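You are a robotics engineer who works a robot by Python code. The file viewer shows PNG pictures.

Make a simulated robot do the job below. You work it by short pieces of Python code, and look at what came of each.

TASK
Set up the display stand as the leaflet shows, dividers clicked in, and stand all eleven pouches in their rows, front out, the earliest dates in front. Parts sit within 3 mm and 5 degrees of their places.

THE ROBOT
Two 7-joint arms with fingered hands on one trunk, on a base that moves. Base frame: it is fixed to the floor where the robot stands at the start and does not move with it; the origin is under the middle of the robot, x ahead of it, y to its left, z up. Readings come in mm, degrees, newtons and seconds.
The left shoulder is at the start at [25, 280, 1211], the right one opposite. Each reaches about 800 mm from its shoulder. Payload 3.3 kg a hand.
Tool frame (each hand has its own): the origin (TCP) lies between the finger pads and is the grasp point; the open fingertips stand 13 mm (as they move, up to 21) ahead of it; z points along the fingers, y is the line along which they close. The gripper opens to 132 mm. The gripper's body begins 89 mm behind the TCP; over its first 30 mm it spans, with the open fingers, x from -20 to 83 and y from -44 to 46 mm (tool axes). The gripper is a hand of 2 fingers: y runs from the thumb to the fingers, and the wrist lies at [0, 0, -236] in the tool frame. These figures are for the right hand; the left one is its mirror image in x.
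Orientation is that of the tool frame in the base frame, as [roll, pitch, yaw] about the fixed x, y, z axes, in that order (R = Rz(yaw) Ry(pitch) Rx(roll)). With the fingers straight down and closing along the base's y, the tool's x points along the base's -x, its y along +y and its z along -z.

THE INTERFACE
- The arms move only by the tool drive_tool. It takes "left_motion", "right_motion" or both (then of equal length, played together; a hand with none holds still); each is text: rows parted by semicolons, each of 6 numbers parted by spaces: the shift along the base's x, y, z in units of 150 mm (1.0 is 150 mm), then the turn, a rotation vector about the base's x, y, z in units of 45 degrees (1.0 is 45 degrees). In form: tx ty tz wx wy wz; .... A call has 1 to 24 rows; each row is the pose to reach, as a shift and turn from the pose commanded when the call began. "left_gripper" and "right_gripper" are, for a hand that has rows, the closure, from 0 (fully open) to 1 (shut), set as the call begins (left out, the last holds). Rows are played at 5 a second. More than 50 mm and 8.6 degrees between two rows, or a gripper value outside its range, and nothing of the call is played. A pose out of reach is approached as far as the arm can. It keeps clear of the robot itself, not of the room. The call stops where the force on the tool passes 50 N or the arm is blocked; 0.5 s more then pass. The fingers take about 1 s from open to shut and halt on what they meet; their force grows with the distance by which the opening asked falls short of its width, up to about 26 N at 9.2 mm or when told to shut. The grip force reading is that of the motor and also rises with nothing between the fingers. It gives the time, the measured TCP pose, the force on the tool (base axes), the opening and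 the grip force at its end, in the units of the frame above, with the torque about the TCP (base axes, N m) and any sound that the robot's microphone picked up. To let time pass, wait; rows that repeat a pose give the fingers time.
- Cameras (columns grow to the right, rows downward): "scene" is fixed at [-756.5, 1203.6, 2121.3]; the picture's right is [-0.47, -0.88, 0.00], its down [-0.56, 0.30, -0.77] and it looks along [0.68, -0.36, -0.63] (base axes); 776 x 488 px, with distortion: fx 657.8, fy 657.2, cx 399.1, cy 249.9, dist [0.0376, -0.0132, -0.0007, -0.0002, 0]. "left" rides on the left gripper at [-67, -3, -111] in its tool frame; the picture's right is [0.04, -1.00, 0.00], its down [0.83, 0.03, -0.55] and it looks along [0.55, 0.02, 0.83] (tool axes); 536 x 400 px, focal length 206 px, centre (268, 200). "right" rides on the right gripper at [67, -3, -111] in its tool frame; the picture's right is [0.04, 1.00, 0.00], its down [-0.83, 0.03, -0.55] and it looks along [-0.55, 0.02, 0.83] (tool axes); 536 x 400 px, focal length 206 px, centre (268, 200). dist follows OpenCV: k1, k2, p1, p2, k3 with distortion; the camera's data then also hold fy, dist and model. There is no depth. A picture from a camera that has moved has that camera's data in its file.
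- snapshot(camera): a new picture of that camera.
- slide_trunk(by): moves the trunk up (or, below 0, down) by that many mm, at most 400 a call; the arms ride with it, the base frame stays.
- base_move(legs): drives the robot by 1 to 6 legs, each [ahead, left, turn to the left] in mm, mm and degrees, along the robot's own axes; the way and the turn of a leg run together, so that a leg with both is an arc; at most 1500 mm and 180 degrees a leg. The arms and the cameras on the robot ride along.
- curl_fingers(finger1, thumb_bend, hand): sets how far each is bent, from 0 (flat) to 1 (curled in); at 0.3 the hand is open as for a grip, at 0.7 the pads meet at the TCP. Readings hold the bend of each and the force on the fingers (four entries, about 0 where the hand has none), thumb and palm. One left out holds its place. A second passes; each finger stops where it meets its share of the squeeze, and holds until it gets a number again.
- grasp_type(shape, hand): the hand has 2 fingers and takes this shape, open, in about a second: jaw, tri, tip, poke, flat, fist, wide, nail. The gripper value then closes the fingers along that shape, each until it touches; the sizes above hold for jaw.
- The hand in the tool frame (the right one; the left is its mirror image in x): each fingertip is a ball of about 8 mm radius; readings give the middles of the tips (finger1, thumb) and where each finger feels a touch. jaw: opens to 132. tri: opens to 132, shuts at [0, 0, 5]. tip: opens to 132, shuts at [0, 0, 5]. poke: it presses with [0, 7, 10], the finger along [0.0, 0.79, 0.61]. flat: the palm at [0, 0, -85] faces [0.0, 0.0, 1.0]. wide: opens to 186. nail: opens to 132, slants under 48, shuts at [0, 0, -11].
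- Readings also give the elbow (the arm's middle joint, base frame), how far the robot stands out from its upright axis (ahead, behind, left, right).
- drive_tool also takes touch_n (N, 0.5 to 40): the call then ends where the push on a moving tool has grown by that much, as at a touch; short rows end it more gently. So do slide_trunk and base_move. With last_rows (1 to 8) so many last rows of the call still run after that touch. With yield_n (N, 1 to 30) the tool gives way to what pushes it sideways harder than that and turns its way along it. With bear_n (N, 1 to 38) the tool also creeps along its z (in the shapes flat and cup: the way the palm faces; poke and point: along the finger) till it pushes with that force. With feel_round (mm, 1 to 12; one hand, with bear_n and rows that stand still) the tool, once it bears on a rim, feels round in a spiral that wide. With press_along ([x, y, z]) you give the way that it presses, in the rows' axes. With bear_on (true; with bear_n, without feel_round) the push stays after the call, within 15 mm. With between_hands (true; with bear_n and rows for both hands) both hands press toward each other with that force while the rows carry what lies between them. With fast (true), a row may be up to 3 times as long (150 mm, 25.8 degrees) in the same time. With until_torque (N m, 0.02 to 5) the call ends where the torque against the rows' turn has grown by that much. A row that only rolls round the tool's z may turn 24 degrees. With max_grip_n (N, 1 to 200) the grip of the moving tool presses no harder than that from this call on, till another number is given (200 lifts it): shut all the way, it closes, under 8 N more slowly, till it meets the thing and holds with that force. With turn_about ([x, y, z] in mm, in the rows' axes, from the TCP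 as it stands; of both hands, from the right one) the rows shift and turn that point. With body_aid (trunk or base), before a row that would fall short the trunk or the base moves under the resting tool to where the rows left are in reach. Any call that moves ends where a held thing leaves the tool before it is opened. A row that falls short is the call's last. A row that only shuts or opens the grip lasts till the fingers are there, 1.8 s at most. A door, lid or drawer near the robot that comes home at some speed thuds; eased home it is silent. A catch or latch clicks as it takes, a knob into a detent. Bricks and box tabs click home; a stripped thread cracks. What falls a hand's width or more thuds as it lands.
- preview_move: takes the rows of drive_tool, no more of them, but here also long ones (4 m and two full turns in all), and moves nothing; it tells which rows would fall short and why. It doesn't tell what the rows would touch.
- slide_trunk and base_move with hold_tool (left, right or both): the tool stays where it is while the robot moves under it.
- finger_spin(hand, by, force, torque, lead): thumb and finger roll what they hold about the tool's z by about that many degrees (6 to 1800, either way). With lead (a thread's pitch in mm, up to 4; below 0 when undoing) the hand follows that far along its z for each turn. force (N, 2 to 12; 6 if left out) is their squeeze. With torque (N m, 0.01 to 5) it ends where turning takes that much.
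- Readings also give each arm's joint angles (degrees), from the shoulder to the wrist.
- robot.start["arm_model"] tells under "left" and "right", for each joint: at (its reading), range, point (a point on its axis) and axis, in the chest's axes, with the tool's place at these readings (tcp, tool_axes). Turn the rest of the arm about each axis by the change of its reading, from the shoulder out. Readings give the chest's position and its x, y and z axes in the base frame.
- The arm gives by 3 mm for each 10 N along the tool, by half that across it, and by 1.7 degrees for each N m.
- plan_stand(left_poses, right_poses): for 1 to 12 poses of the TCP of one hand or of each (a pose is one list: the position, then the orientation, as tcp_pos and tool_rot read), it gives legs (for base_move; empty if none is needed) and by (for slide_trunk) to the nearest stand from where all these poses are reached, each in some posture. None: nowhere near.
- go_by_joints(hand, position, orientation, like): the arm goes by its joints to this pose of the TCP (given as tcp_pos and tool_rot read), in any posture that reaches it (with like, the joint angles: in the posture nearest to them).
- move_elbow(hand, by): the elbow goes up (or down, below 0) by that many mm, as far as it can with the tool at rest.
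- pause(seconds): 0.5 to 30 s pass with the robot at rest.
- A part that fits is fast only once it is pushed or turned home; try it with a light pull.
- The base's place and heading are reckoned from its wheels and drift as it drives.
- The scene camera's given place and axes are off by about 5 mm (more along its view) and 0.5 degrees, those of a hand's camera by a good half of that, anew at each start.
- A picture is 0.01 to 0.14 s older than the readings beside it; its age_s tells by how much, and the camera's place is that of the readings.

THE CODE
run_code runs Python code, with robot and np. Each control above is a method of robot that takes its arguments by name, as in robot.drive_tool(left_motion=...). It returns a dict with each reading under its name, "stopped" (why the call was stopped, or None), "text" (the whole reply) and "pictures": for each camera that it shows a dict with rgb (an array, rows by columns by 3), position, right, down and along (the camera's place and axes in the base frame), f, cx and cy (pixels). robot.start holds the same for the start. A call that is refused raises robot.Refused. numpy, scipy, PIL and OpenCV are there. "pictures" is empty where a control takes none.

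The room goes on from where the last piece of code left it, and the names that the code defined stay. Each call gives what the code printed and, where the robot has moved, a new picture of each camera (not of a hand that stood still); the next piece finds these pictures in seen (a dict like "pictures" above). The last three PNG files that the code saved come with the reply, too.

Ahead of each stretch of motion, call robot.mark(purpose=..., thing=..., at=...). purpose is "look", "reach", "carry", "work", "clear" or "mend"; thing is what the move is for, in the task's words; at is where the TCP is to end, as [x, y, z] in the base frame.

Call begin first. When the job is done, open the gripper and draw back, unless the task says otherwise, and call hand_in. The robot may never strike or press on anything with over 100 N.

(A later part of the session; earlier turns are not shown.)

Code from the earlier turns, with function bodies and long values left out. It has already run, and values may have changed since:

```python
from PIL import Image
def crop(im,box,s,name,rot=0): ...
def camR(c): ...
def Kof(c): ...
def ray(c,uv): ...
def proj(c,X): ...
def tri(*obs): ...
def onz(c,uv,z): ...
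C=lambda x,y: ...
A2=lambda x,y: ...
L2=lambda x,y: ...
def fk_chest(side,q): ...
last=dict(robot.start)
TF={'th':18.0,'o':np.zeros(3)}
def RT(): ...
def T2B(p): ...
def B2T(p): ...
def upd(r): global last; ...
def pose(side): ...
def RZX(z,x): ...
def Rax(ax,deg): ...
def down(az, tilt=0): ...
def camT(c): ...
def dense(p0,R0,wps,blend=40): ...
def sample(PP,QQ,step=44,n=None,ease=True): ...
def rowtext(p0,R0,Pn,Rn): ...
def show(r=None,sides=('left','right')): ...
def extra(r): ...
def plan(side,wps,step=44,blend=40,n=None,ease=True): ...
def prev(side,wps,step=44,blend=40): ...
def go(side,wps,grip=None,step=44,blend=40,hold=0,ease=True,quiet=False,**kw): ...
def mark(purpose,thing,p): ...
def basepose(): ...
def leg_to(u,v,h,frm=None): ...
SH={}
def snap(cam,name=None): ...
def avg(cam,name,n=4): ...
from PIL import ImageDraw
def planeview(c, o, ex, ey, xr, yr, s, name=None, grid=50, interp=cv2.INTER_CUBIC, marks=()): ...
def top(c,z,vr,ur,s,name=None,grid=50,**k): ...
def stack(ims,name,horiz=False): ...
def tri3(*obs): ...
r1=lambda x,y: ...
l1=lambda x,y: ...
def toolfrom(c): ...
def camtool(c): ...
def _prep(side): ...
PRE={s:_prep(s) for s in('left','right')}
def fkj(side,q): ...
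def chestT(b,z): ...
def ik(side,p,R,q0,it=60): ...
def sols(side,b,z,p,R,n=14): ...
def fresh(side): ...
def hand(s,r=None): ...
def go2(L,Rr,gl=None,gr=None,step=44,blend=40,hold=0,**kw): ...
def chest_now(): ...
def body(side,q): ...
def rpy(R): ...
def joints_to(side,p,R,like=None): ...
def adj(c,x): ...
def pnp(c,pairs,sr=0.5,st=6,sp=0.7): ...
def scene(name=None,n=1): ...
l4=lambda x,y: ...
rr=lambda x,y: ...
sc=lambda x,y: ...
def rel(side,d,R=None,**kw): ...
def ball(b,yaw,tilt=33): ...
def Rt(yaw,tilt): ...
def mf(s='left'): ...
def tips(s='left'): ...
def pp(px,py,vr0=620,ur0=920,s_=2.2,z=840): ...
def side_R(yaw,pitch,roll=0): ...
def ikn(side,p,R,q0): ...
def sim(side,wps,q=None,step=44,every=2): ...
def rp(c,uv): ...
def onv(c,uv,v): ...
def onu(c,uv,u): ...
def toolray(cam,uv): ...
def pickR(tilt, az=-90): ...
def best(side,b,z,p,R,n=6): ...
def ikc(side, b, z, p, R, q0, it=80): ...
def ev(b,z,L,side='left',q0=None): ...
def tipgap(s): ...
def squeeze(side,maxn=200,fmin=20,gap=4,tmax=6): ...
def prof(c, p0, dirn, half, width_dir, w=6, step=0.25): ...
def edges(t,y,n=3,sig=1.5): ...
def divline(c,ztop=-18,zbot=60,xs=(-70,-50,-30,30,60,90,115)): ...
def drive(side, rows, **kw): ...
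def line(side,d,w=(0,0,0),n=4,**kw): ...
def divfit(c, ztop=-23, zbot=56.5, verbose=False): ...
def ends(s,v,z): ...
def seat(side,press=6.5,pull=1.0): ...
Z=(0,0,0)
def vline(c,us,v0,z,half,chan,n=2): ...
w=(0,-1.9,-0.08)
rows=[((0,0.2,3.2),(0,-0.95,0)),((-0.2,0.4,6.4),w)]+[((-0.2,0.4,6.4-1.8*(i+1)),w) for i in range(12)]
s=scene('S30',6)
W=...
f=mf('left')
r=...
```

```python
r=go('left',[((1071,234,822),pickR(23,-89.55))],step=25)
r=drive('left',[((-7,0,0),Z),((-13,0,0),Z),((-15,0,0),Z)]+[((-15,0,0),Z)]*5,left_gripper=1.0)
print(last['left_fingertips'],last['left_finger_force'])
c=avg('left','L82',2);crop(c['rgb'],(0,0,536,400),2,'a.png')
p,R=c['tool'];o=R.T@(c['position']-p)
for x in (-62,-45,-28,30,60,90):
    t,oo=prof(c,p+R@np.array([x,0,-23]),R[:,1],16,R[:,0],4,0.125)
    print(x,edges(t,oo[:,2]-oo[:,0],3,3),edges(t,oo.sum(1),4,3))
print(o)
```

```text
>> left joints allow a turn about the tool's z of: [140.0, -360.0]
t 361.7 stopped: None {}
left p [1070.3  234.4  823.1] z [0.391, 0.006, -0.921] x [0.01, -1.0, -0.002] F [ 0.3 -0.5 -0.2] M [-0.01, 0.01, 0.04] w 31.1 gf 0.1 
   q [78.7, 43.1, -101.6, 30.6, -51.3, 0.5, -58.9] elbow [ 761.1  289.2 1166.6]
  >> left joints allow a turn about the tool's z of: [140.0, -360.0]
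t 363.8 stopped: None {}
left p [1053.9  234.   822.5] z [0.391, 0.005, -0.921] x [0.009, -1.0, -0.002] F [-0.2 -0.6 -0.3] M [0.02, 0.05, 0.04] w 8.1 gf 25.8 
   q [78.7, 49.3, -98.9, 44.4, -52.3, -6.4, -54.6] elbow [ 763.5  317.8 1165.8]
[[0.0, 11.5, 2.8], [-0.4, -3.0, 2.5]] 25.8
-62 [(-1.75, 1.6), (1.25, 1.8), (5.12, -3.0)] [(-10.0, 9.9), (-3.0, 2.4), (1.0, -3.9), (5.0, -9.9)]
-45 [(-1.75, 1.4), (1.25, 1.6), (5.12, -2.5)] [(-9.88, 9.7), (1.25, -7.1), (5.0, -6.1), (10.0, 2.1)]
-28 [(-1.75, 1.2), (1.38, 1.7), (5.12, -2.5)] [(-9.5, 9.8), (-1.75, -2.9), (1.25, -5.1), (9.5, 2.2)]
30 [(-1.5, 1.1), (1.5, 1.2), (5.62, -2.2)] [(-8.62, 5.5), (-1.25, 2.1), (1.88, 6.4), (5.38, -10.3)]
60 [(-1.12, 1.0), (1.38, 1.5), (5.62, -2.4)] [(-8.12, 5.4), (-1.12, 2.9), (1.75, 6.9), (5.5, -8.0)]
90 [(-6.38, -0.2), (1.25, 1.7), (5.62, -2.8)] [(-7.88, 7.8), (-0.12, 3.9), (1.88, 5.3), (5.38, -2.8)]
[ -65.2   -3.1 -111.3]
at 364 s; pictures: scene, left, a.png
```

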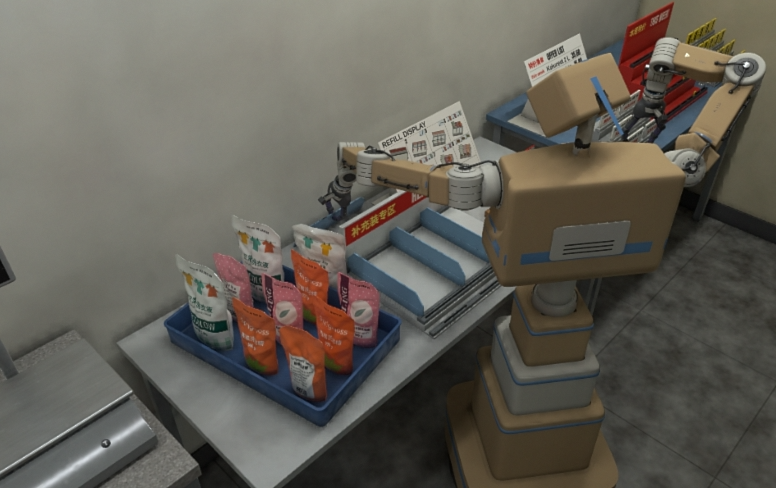

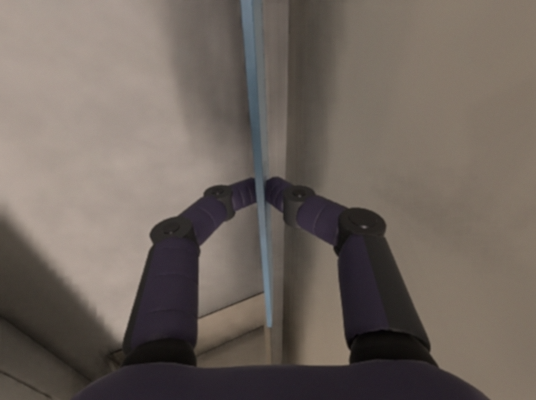

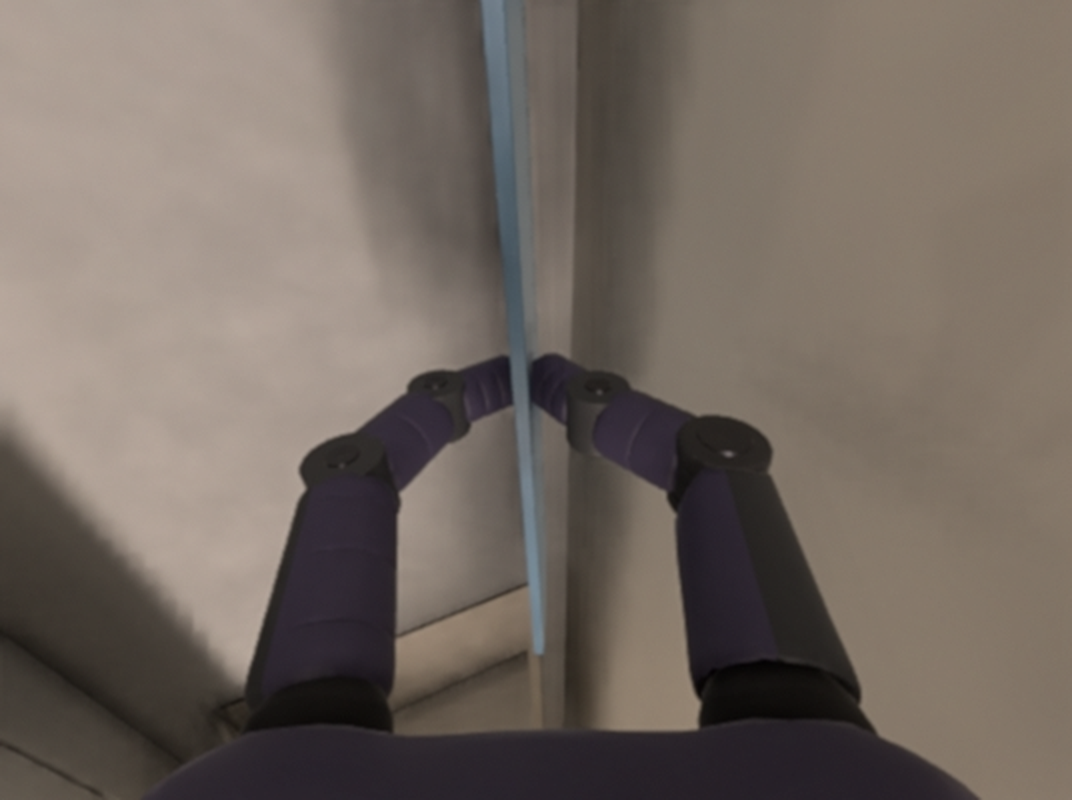

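```python
Rd=Rax([1,0,0],-1.3)@down(-0.4)
W=[((1040,234,890),pickR(23,-89.6)),((940,228,1048),pickR(14,-90)),((790,100,1048),pickR(5,-78)),((712,-50,985),down(-45)),((670,-98,945),Rax([1,0,0],-1)@down(-10)),((667,-101,878),Rd)]
r=prev('left',W,blend=30)
if 'every row is in reach' in r['text']:
    mark('carry','divider',(667,-101,878))
    r=go('left',W,blend=30)
    c=avg('left','L83',5);s=scene('S31',6)
    p,R=c['tool'];o=R.T@(c['position']-p)
    for x in (-62,-45,-28,45,60,90):
        t,oo=prof(c,p+R@np.array([x,0,-23]),R[:,1],13,R[:,0],4,0.125)
        print(x,edges(t,oo[:,2]-oo[:,0],3,3),edges(t,oo.sum(1),4,3))
    print(o,np.round(R,4).tolist())
    vline(c,(600,640,680,760,790,810),-119,794,7,'l',1)
    crop(c['rgb'],(0,0,536,400),2.4,'a.png')
    stack([top(c,804,(60,-200),(850,800),4,None,10),planeview(s,(0,-104,0),(1,0,0),(0,0,1),(860,480),(920,790),3.5,None,10)],'b.png')
    print(ends(s,-104,855))
```

```text
22 rows: every row is in reach
left fingertips at the last pose, as now bent (base frame): [[671.0, 99.0, 876.0], [666.0, 112.0, 877.0]]
  >> left joints allow a turn about the tool's z of: [310.0, -60.0]
t 369.2 stopped: None {}
left p [ 668.8 -101.2  879.2] z [0.003, -0.021, -1.0] x [1.0, -0.009, 0.003] F [ 1.1 -0.2 -1.4] M [0.0, 0.04, 0.0] w 7.8 gf 26.2 
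   q [100.7, 3.4, -113.9, 82.5, -67.0, 11.5, 117.1] elbow [ 698.9   99.5 1252.4]
-62 [(-1.25, 2.4), (2.62, 2.0), (6.75, -4.1)] [(-5.62, 2.2), (-1.38, -11.9), (3.12, 16.4), (6.5, -13.4)]
-45 [(-1.25, 2.2), (2.88, 2.4), (6.75, -4.4)] [(-5.62, 2.5), (-1.25, -11.1), (3.0, 11.9), (6.75, -8.8)]
-28 [(-1.25, 2.2), (2.88, 2.3), (6.88, -4.2)] [(-5.75, 2.5), (-1.25, -5.6), (3.0, 12.6), (6.62, -6.9)]
45 [(-1.5, 0.7), (3.12, 1.7), (6.88, -3.4)] [(-1.25, 9.8), (3.5, 3.2), (6.75, 1.7), (10.25, 1.0)]
60 [(-0.75, 0.8), (3.25, 1.9), (7.12, -3.3)] [(-0.38, 3.0), (3.38, 3.5), (6.62, -3.8), (8.25, 12.2)]
90 [(3.0, 1.8), (7.12, -2.5), (10.62, -0.8)] [(0.88, 3.9), (3.12, 5.7), (7.25, -8.9), (10.75, 17.4)]
[ -67.    -1.8 -111.4] [[1.0, -0.0088, 0.0033], [-0.0087, -0.9997, -0.021], [0.0035, 0.0209, -0.9998]]
600 [(-118.88, 10.6)]
640 [(-119.88, 5.9)]
680 [(-112.62, -5.8)]
760 [(-120.88, -9.8)]
790 [(-121.5, -6.8)]
810 [(-121.88, -2.3)]
[[(501.5, 0.1), (506.2, -0.1)], [(828.8, 0.0), (847.5, -0.4)]]
at 369 s; pictures: scene, left, a.png, b.png
```

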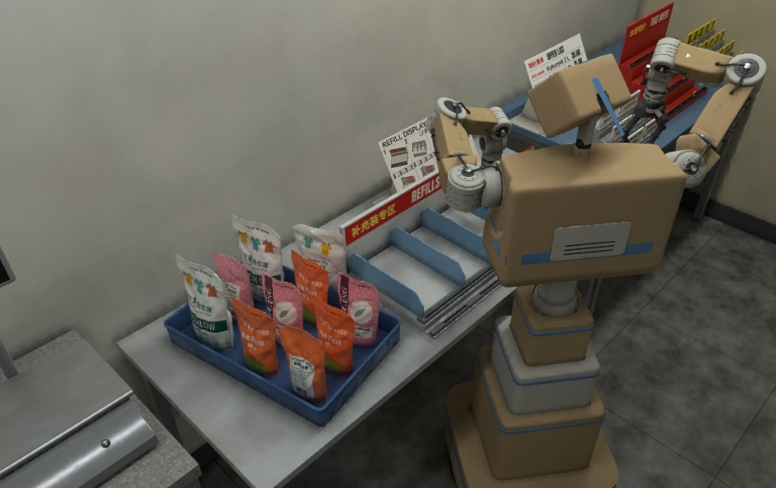

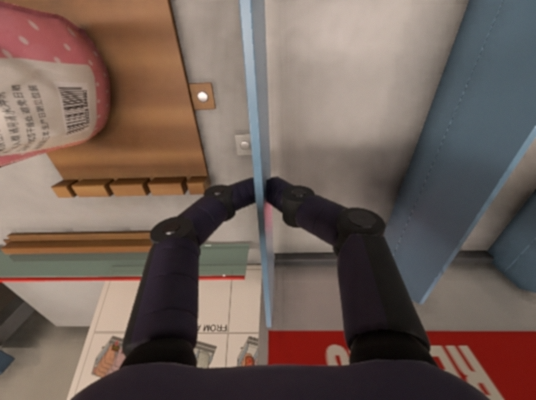

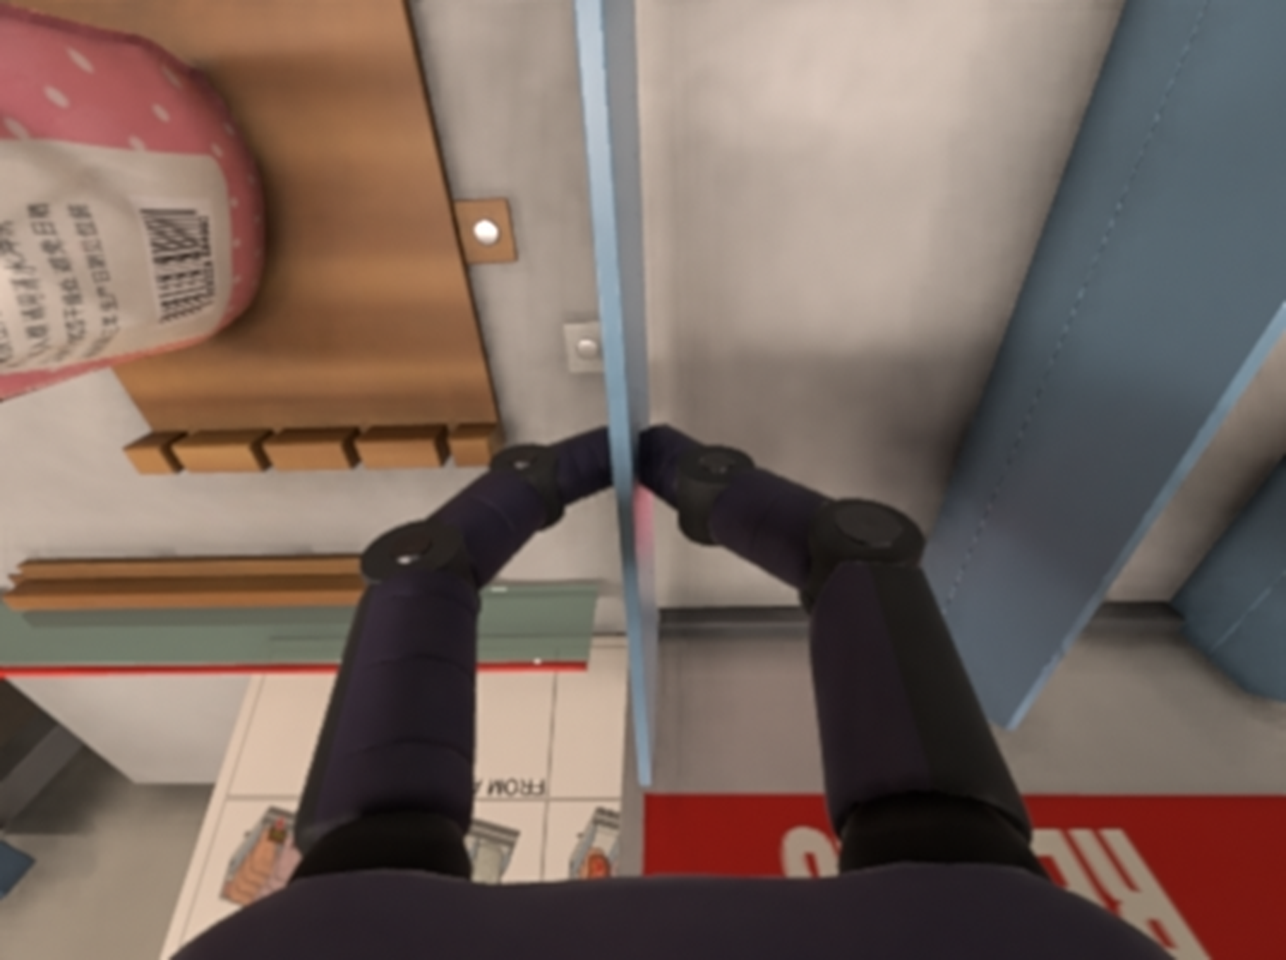

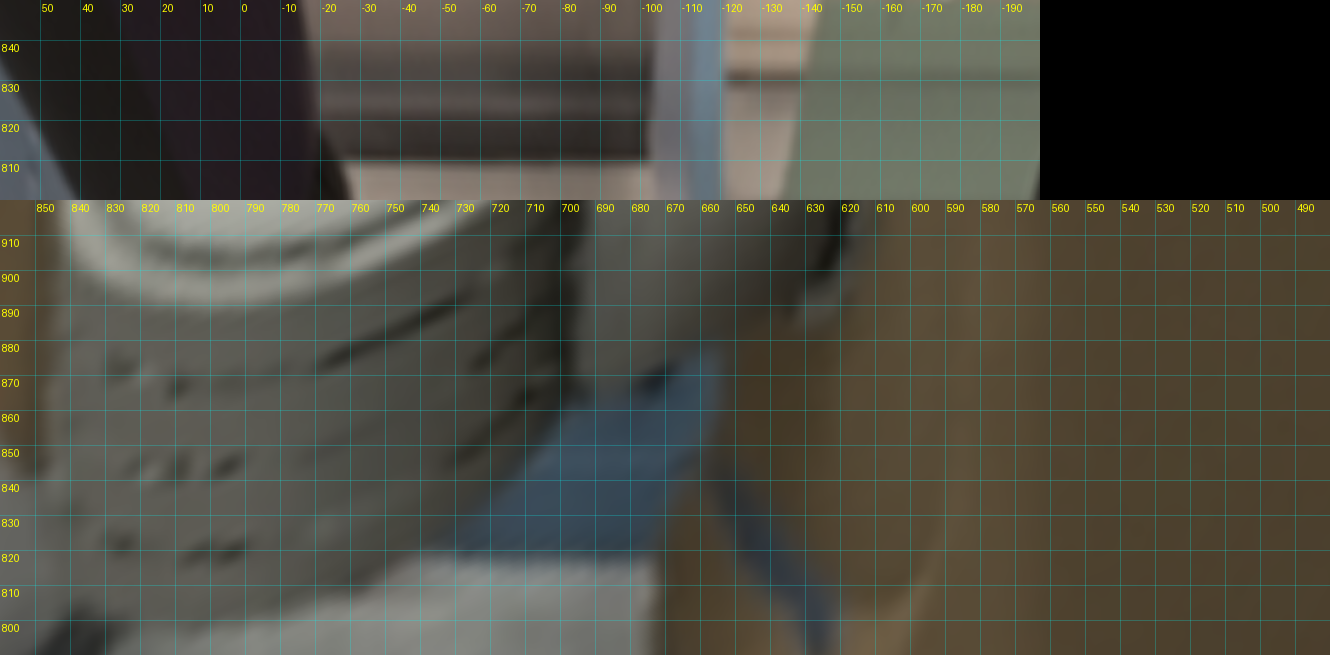

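```python
c=SH['L83']
for cc,v0,zz in ((SH['L71'],368,905),(SH['L72'],368,900),(c,-108,900)):
    t,oo=prof(cc,(835,v0,zz),(0,1,0),8,(0,0,1),5,0.125);print('red edge',[(v0+a,b) for a,b in edges(t,oo[:,0]-oo[:,1],1,3)])
print('left bolt',onz(SH['L71'],(701/2.4,358/2.4),773),onz(SH['L72'],(230+355/5,665/5),773),'right bolt',onz(c,(588/2.4,347/2.4),773))
vline(c,(600,640,680,720),38,794,7,'b',1)
cr=avg('right','R28',4);crop(cr['rgb'],(416,0,536,220),5,'a.png')
stack([top(c,804,(-80,-140),(850,790),10,None,5)],'b.png')
```

```text
red edge [(368.62, -3.1)]
red edge [(369.25, -3.3)]
red edge [(-109.62, 3.2)]
left bolt [679.1 391.1 773. ] [678.4 392.7 773. ] right bolt [ 674. -129.  773.]
600 [(38.5, 1.4)]
640 [(38.25, 1.3)]
680 [(38.0, 0.7)]
720 [(36.75, 0.4)]
at 369 s; pictures: a.png, b.png
```

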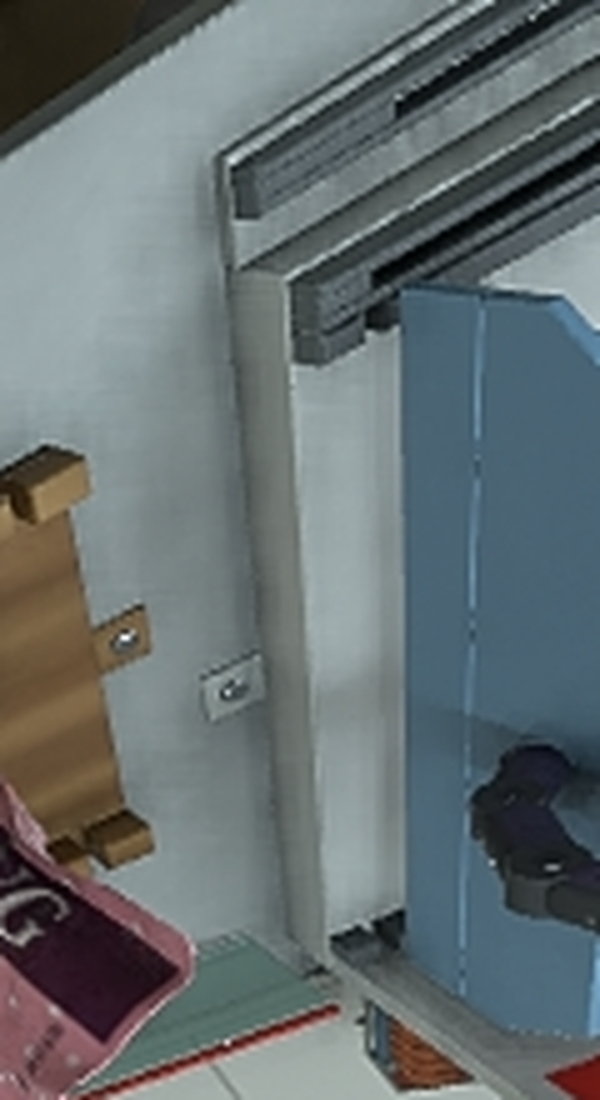

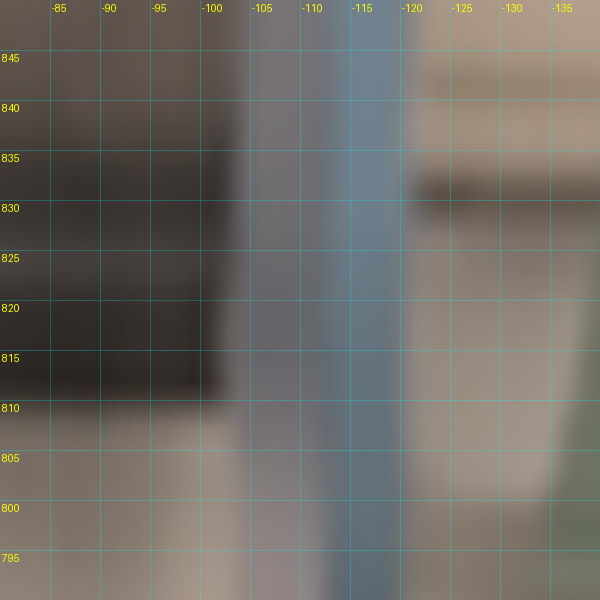

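```python
mark('work','divider',(677,-101,850))
r=drive('left',[((2,0.1,-4),Z),((4,0.2,-8),Z)]+[((4+1.1*(i+1),0.2-0.011*i,-8),Z) for i in range(13)],touch_n=2)
if r['stopped']:
    r=drive('left',[((-1.3,0,-3-2*i),Z) for i in range(12)],touch_n=5)
cr=avg('right','R29',3);crop(cr['rgb'],(416,0,536,220),5,'a.png')
```

```text
>> left joints allow a turn about the tool's z of: [300.0, -60.0]
  >> stopped in row 9 (left hand): the force on the tool changed by as much as was asked; the commanded pose now lies on the row's line, as far along as the tool got
t 371.5 stopped: stopped in row 9 (left hand): the force on the tool changed by as much as was asked; the commanded pose now lies on the row's line, as far along as the tool got {}
left p [ 677.5 -101.8  869.7] z [0.003, -0.021, -1.0] x [1.0, -0.009, 0.003] F [-0.   0.5 -0.4] M [-0.01, 0.01, 0.01] w 7.8 gf 25.7 
   q [99.5, 3.5, -114.9, 80.1, -66.1, 11.4, 114.7] elbow [ 697.5  101.1 1246.6]
  >> left joints allow a turn about the tool's z of: [300.0, -70.0]
  >> heard: snap
  >> stopped in row 10 (left hand): the force on the tool changed by as much as was asked; the commanded pose now lies on the row's line, as far along as the tool got
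t 373.9 stopped: stopped in row 10 (left hand): the force on the tool changed by as much as was asked; the commanded pose now lies on the row's line, as far along as the tool got {'heard': 'snap'}
left p [ 675.5 -102.4  856.8] z [0.003, -0.019, -1.0] x [1.0, -0.009, 0.003] F [ 0.   2.  -1.3] M [0.0, -0.02, -0.02] w 6.6 gf 25.6 
   q [97.5, 2.8, -115.6, 78.6, -65.3, 10.2, 114.2] elbow [ 696.9   95.2 1237.2]
at 374 s; pictures: scene, left, a.png
```

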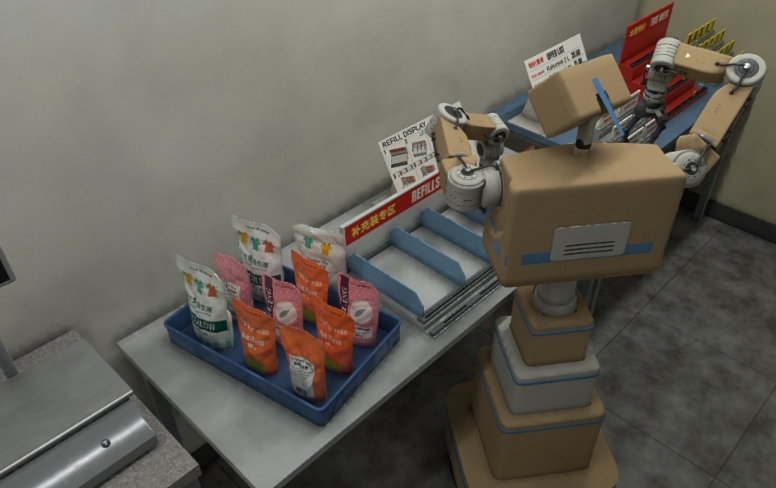

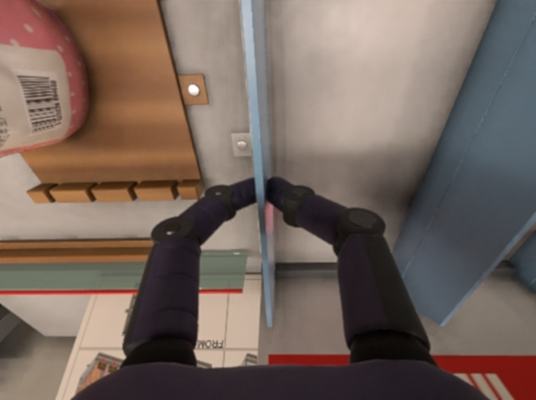

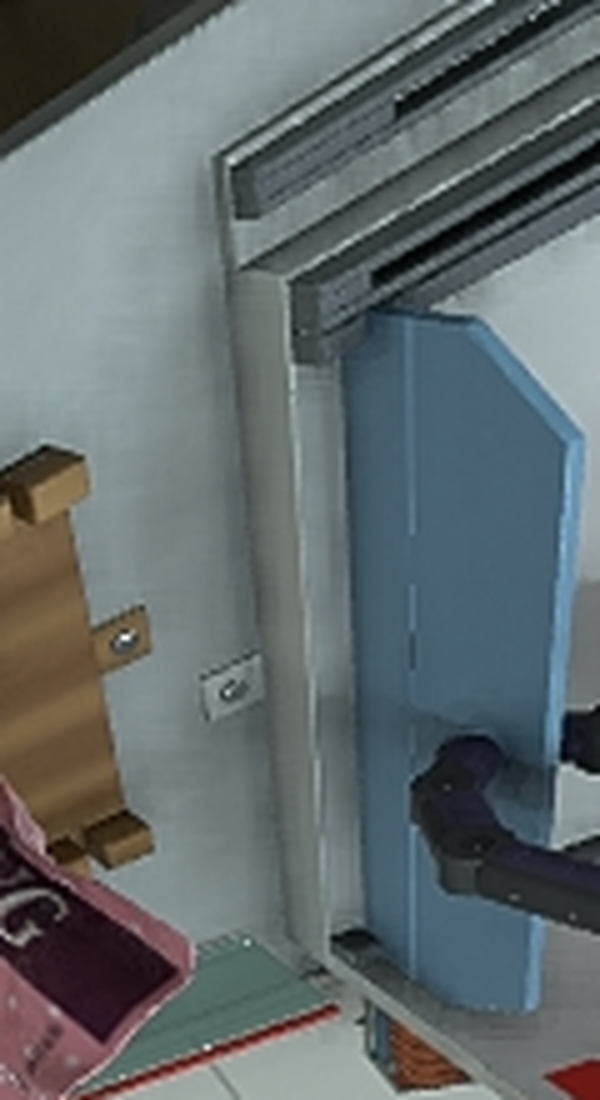

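```python
f=seat('left',6.0,3.0)
QR=[100,35,-100,90,-50,25,50]
print(PRE['right'][4].tolist())
for b in [(280,70,25),(280,70,32),(280,100,28),(280,40,30),(260,70,30)]:
  for z in (1250,1295):
    L=[((818,-372,815),down(270)),((780,-372,935),down(270)),((760,0,935),down(270)),((511,131,935),down(270)),((511,131,845),down(270))]
    print(b,z,ev(b,z,L,'right',QR))
```

```text
>> left joints allow a turn about the tool's z of: [300.0, -70.0]
t 375.0 stopped: None {}
left p [ 677.6 -100.5  854.9] z [0.005, -0.021, -1.0] x [1.0, -0.009, 0.005] F [ 0.   5.6 12.5] M [-0.05, 0.01, 0.0] w 6.3 gf 26.2 
   q [97.2, 3.0, -115.6, 78.5, -65.1, 10.0, 114.0] elbow [ 697.8   96.7 1235.9]
  >> left joints allow a turn about the tool's z of: [300.0, -60.0]
t 375.9 stopped: None {}
left p [ 678.3 -100.6  856.4] z [0.002, -0.017, -1.0] x [1.0, -0.007, 0.002] F [ 0.5  2.7 -9.4] M [0.03, 0.0, 0.02] w 5.3 gf 25.8 
   q [97.5, 3.1, -115.3, 79.0, -65.6, 10.1, 114.3] elbow [ 697.3   94.9 1234.1]
press [ 0.   5.6 12.5] pull [-0.3  2.6 -6.9]
[[-66.0, 170.0], [-23.0, 147.0], [-147.0, 147.0], [2.0, 144.0], [-84.0, 84.0], [-115.0, 115.0], [-172.0, 172.0]]
(280, 70, 25) 1250 [25, -17, 20, 13, 12]
(280, 70, 25) 1295 [32, 8, 21, 12, 13]
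(280, 70, 32) 1250 [28, 13, 18, 17, 16]
(280, 70, 32) 1295 [38, 13, 19, 16, 18]
(280, 100, 28) 1250 [26, -16, 18, 15, 17]
(280, 100, 28) 1295 [35, 8, 19, 17, 19]
(280, 40, 30) 1250 [26, -7, 19, 13, 12]
(280, 40, 30) 1295 [35, 8, 21, 12, 13]
(260, 70, 30) 1250 [26, -23, 18, 19, 18]
(260, 70, 30) 1295 [35, 8, 20, 18, 19]
at 376 s; pictures: scene
```

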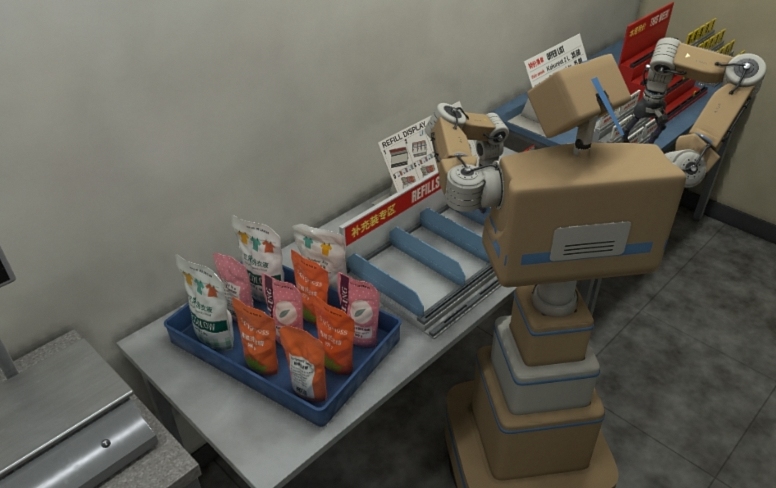

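```python
W=[((678,-101,915),down(0)),((700,-20,1035),down(-25,-10))]
r=prev('left',W)
if 'every row is in reach' in r['text']:
    mark('clear','divider',(700,-20,1035))
    r=upd(robot.drive_tool(left_motion='0 0 0 0 0 0',left_gripper=0.75))
    r=go('left',W,blend=25)
    r=upd(robot.slide_trunk(by=76));extra(r)
    cB=avg('left','L84',4);rB=avg('right','R30',4);TFB=dict(TF)
    leg=leg_to(275,100,32);print(leg)
    mark('reach','front fence',(777,-20,1181))
    r=upd(robot.base_move(legs=[leg]));extra(r);show(r);print(basepose(),last['chest position'])
    c=avg('right','R31',4);crop(c['rgb'],(0,0,536,400),2.4,'a.png',rot=180)
```

```text
7 rows: every row is in reach
left fingertips at the last pose, as now bent (base frame): [[669.0, 185.0, 1035.0], [671.0, 199.0, 1035.0]]
  >> left joints allow a turn about the tool's z of: [280.0, -70.0]
t 379.9 stopped: None {}
left p [ 699.1  -22.  1037.9] z [0.152, -0.069, -0.986] x [0.894, -0.415, 0.167] F [-0.2  0.2  0.8] M [0.01, -0.01, -0.01] w 32.9 gf 0.0 
   q [130.1, 19.3, -113.1, 112.1, -70.1, 20.9, 103.1] elbow [ 697.9  198.5 1385.9]
[-4.428907023532799, 26.65665068491215, 69.7]
t 385.0 stopped: None {}
left p [ 518.4  456.  1114.3] z [0.118, 0.115, -0.986] x [0.706, 0.689, 0.165] F [0.1 0.2 0.7] M [-0.03, -0.0, 0.05] w 32.9 gf 0.1 
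   q [119.5, 21.6, -99.9, 109.5, -83.7, 16.1, 99.6] elbow [ 322.1  546.  1425.2]
right p [ 772.5   -9.  1181.2] z [0.074, 0.04, -0.996] x [-0.848, -0.524, -0.084] F [-0.4 -0.9  0.5] M [0.02, 0.02, -0.01] w 59.3 gf 0.0 
   q [145.5, 45.1, -124.0, 109.6, -83.7, 32.6, 55.5] elbow [ 663.2 -216.1 1465.6]
[279.5 103.6  31.2] [240.0, 186.4, 1293.1]
at 385 s; pictures: scene, right, left, a.png
```

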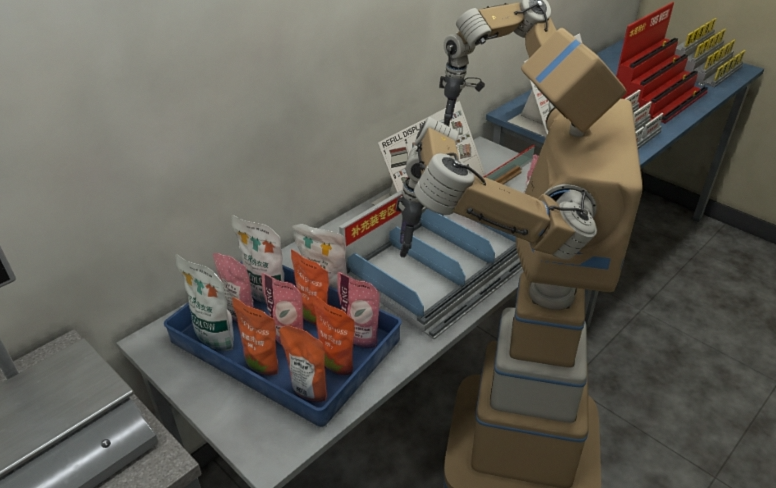

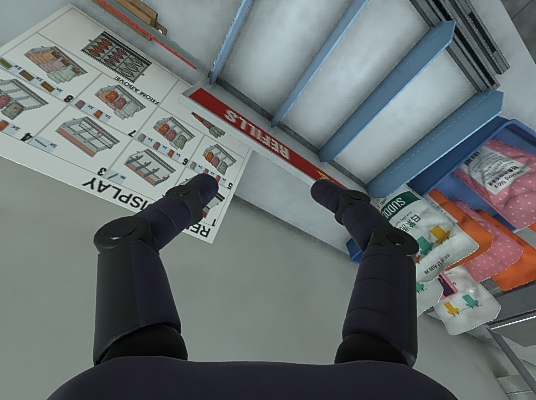

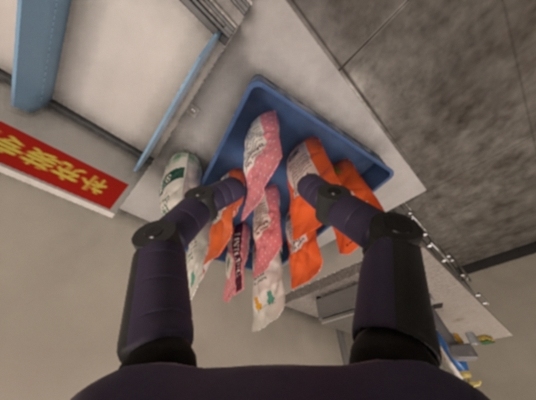

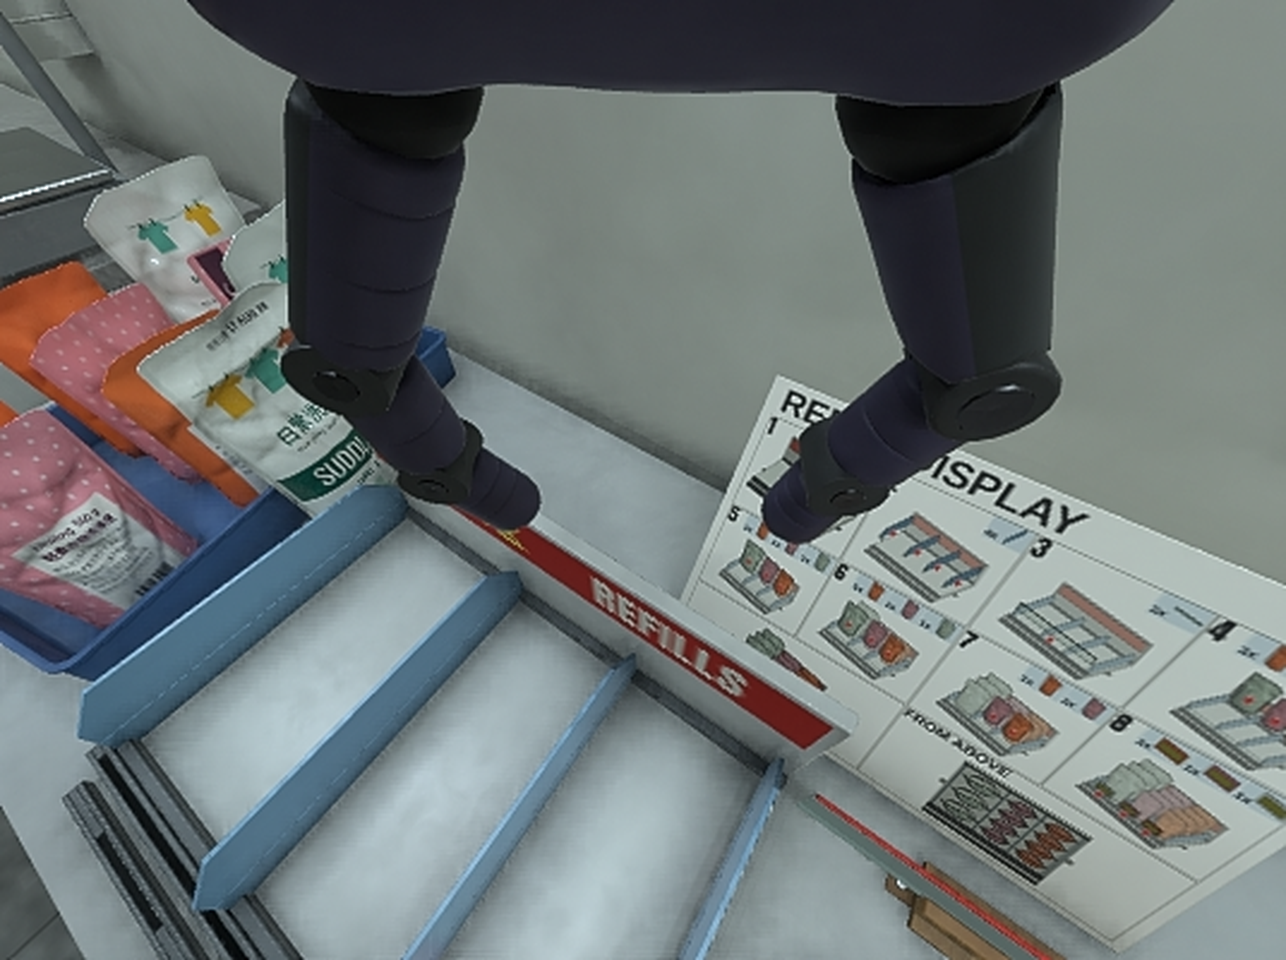

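```python
SV=[366.3,184.0,40.3,-103.4];UC=677.5;ZD=794;ZT=877;UH=834.5
def standlines():
    L=[]
    for v in SV:
        L+=[[(UC-125,v,ZT),(UC+125,v,ZT)],[(UC-156,v,ZT-31),(UC-125,v,ZT)],[(UC+156,v,ZT-31),(UC+125,v,ZT)]]
    L+=[[(UH,370.7,889),(UH,-107.8,889)],[(UH,370.7,889),(UH,370.7,952)],[(UH,-107.8,889),(UH,-107.8,952)],[(UH,370.7,952),(UH,-107.8,952)]]
    L+=[[(511,365,805),(511,-102,805)]]
    return L
def overlay(c,name,lines=None,s=2.4,rot=0,pts=(),box=None):
    I=Image.fromarray(c['rgb']).resize((int(c['rgb'].shape[1]*s),int(c['rgb'].shape[0]*s)),Image.LANCZOS);D=ImageDraw.Draw(I)
    for a,b in (standlines() if lines is None else lines):
        X=np.linspace(a,b,30);X=X[(X-c['position'])@c['along']>20]
        if len(X)>1:
            for q in (proj(c,X)+.5)*s: D.ellipse([q[0]-1,q[1]-1,q[0]+1,q[1]+1],fill=(255,255,0))
    for X in pts:
        q=(proj(c,X)[0]+.5)*s;D.ellipse([q[0]-4,q[1]-4,q[0]+4,q[1]+4],outline=(0,255,0))
    if box: I=I.crop([int(b*s) for b in box])
    if rot:I=I.rotate(rot,expand=True)
    if name:I.save(name)
    return I
cl=avg('left','L85',4)
overlay(SH['R31'],'a.png');overlay(cl,'b.png')
```

```text
at 385 s; pictures: a.png, b.png
```

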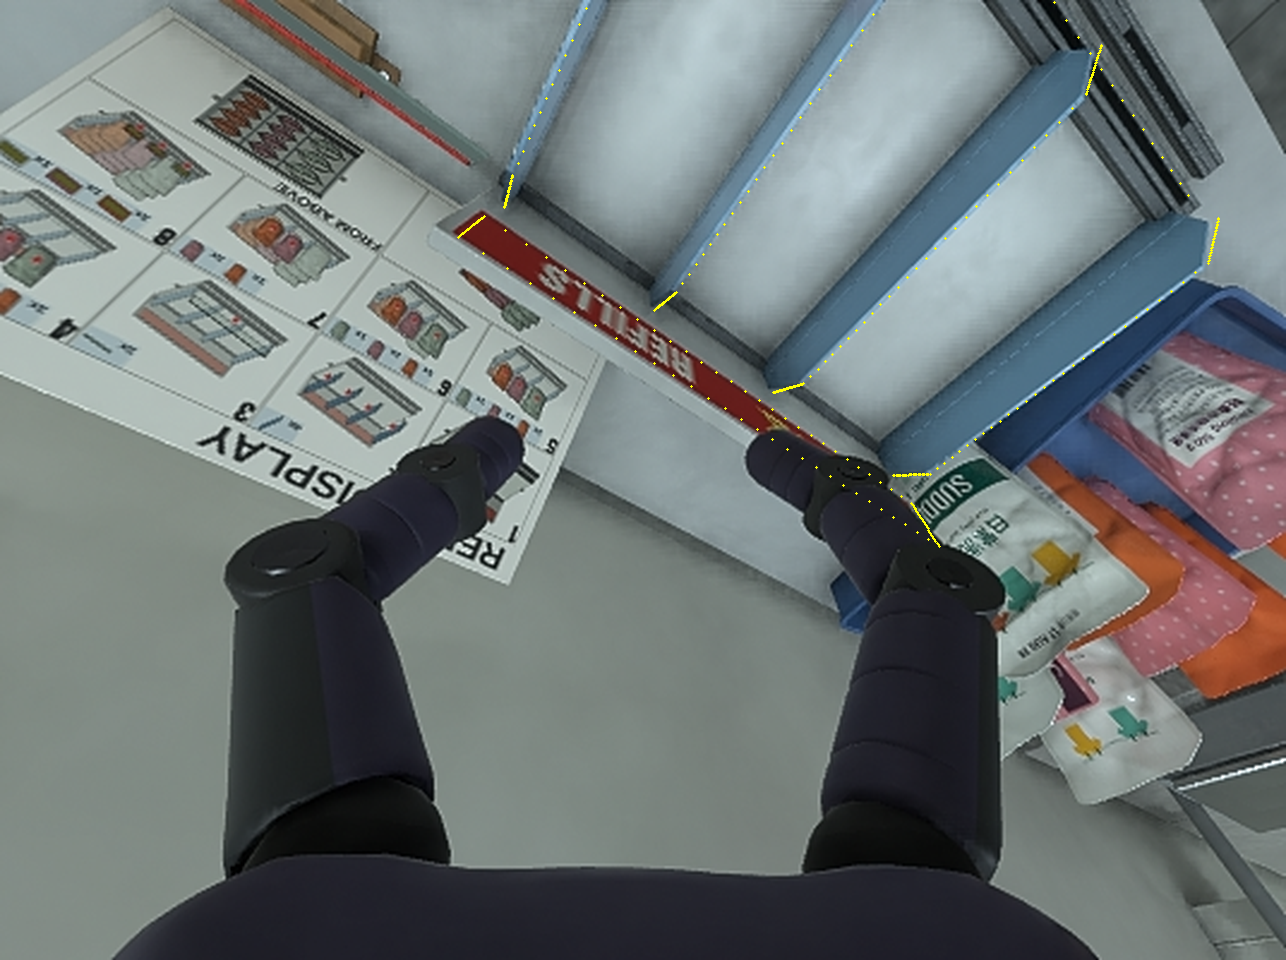

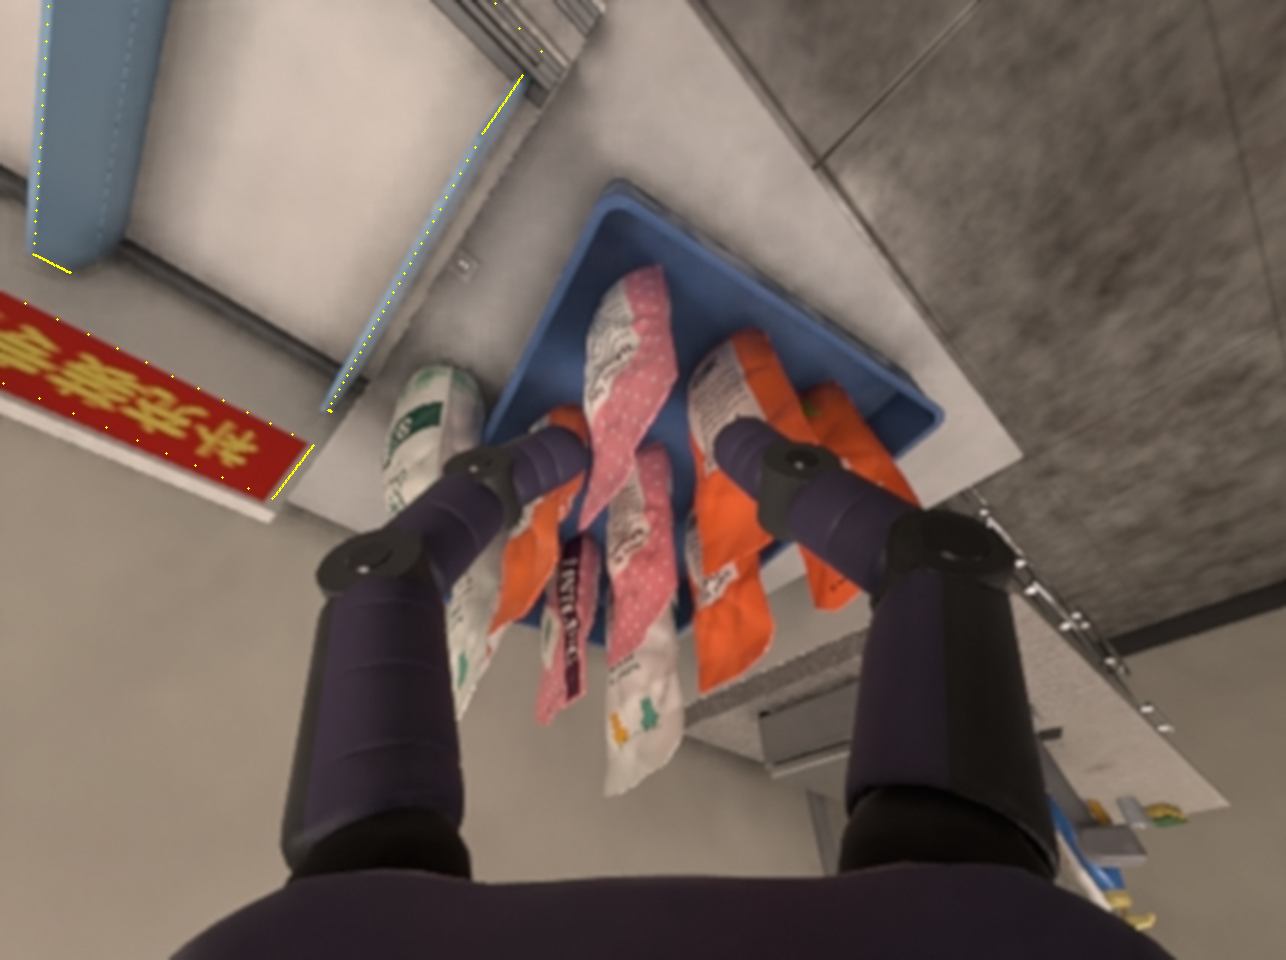

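```python
print(tri((SH['L83'],(586/2.4,667/2.4)),(SH['L66'],(677/2.4,364/2.4)),(SH['R31'],(470/2.4,162/2.4))))
print(tri((SH['L83'],(586/2.4,667/2.4)),(SH['L66'],(677/2.4,364/2.4))))
A=planeview(SH['R27'],(820,0,0),(0,1,0),(0,0,1),(-100,-660),(860,750),2.5,None,20)
B=planeview(SH['R30'],(818,0,0),(0,1,0),(0,0,1),(-100,-660),(860,750),2.5,None,20)
C=planeview(SH['L83'],(818,0,0),(0,1,0),(0,0,1),(-100,-660),(860,750),2.5,None,20)
D=top(SH['L66'],832,(-100,-660),(860,780),2.5,None,20)
stack([A,B,C,D],'a.png')
```

```text
(array([ 825.6, -140.3,  829.3]), array([0.3, 1.1, 1.3]))
(array([ 826.7, -140.8,  828.7]), array([0.1, 0.1]))
at 385 s; pictures: a.png
```

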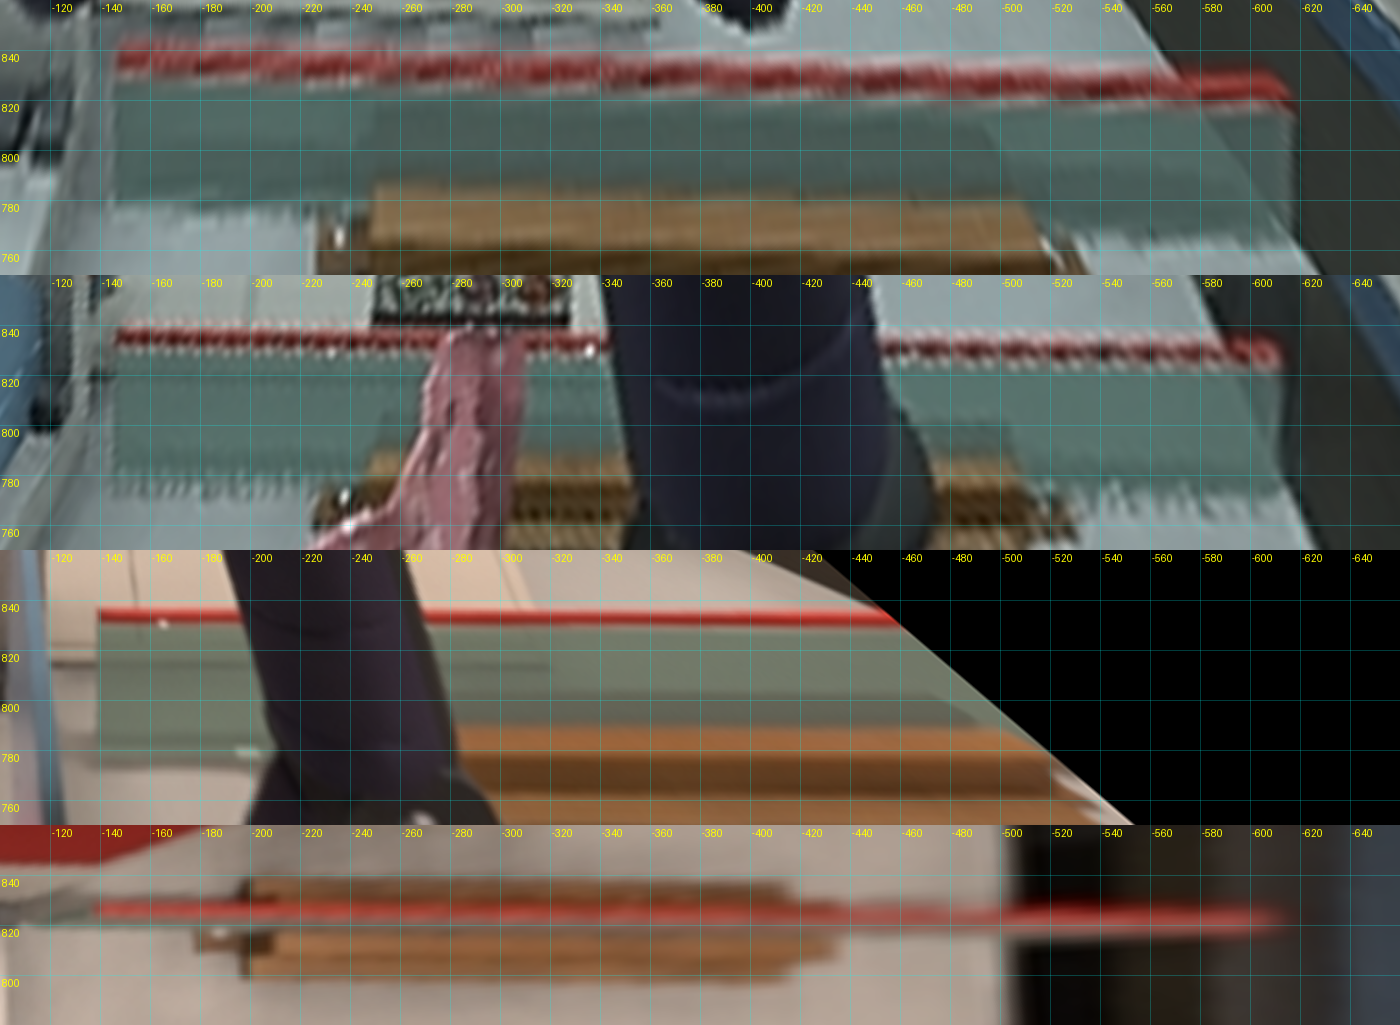

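```python
W=[((805,-300,1010),down(262,3)),((824,-375,875),down(269.45))]
r=prev('right',W+[((824,-375,810),down(269.45))]);sim('right',W+[((824,-375,810),down(269.45))],every=2)
if 'every row is in reach' in r['text']:
    mark('reach','front fence',(824,-375,810))
    r=upd(robot.grasp_type(shape='jaw',hand='right'))
    r=go('right',W,grip=0.8)
    c=avg('right','R32',3);crop(c['rgb'],(0,0,536,400),2,'a.png')
    top(c,830,(-120,-480),(860,790),3.5,'b.png',10);print(tips('right'))
```

```text
14 rows: right hand would fall short: row 4, 5, 6, 7, 8, 9, 10, 11, 12, 13, 14 (row 4: joint 3, 5 at its end (1 is at the shoulder); short by 13.0 mm and 2.0 degrees; another posture of the arm reaches the last pose; with body_aid the robot looks for a place from which the rows are in reach)
right fingertips at the last pose, as now bent (base frame): [[864.0, -113.0, 804.0], [936.0, -90.0, 804.0]]
0 [ 775.  -32. 1168.] [146, 49, -127, 111, -83, 31, 50] wr [ 759.  -42. 1403.] el [ 666. -234. 1456.]
2 [ 783. -107. 1124.] [154, 62, -141, 115, -83, 24, 26] wr [ 771. -119. 1359.] el [ 653. -294. 1419.]
3 no ik [ 788. -144. 1102.]
4 no ik [ 792. -182. 1080.]
5 no ik [ 796. -219. 1057.]
6 no ik [ 800. -257. 1035.]
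7 no ik [ 805. -292. 1010.]
8 no ik [ 810. -319.  976.]
10 [ 820. -361.  900.] [118, 86, -146, 69, -63, 12, -72] wr [ 820. -363. 1136.] el [ 633. -355. 1287.]
12 [ 824. -375.  825.] [87, 75, -146, 60, -34, 25, -60] wr [ 824. -375. 1062.] el [ 666. -321. 1263.]
13 [ 824. -375.  810.] [81, 73, -145, 57, -29, 27, -57] wr [ 824. -375. 1046.] el [ 671. -313. 1252.]
at 385 s; pictures: scene
```

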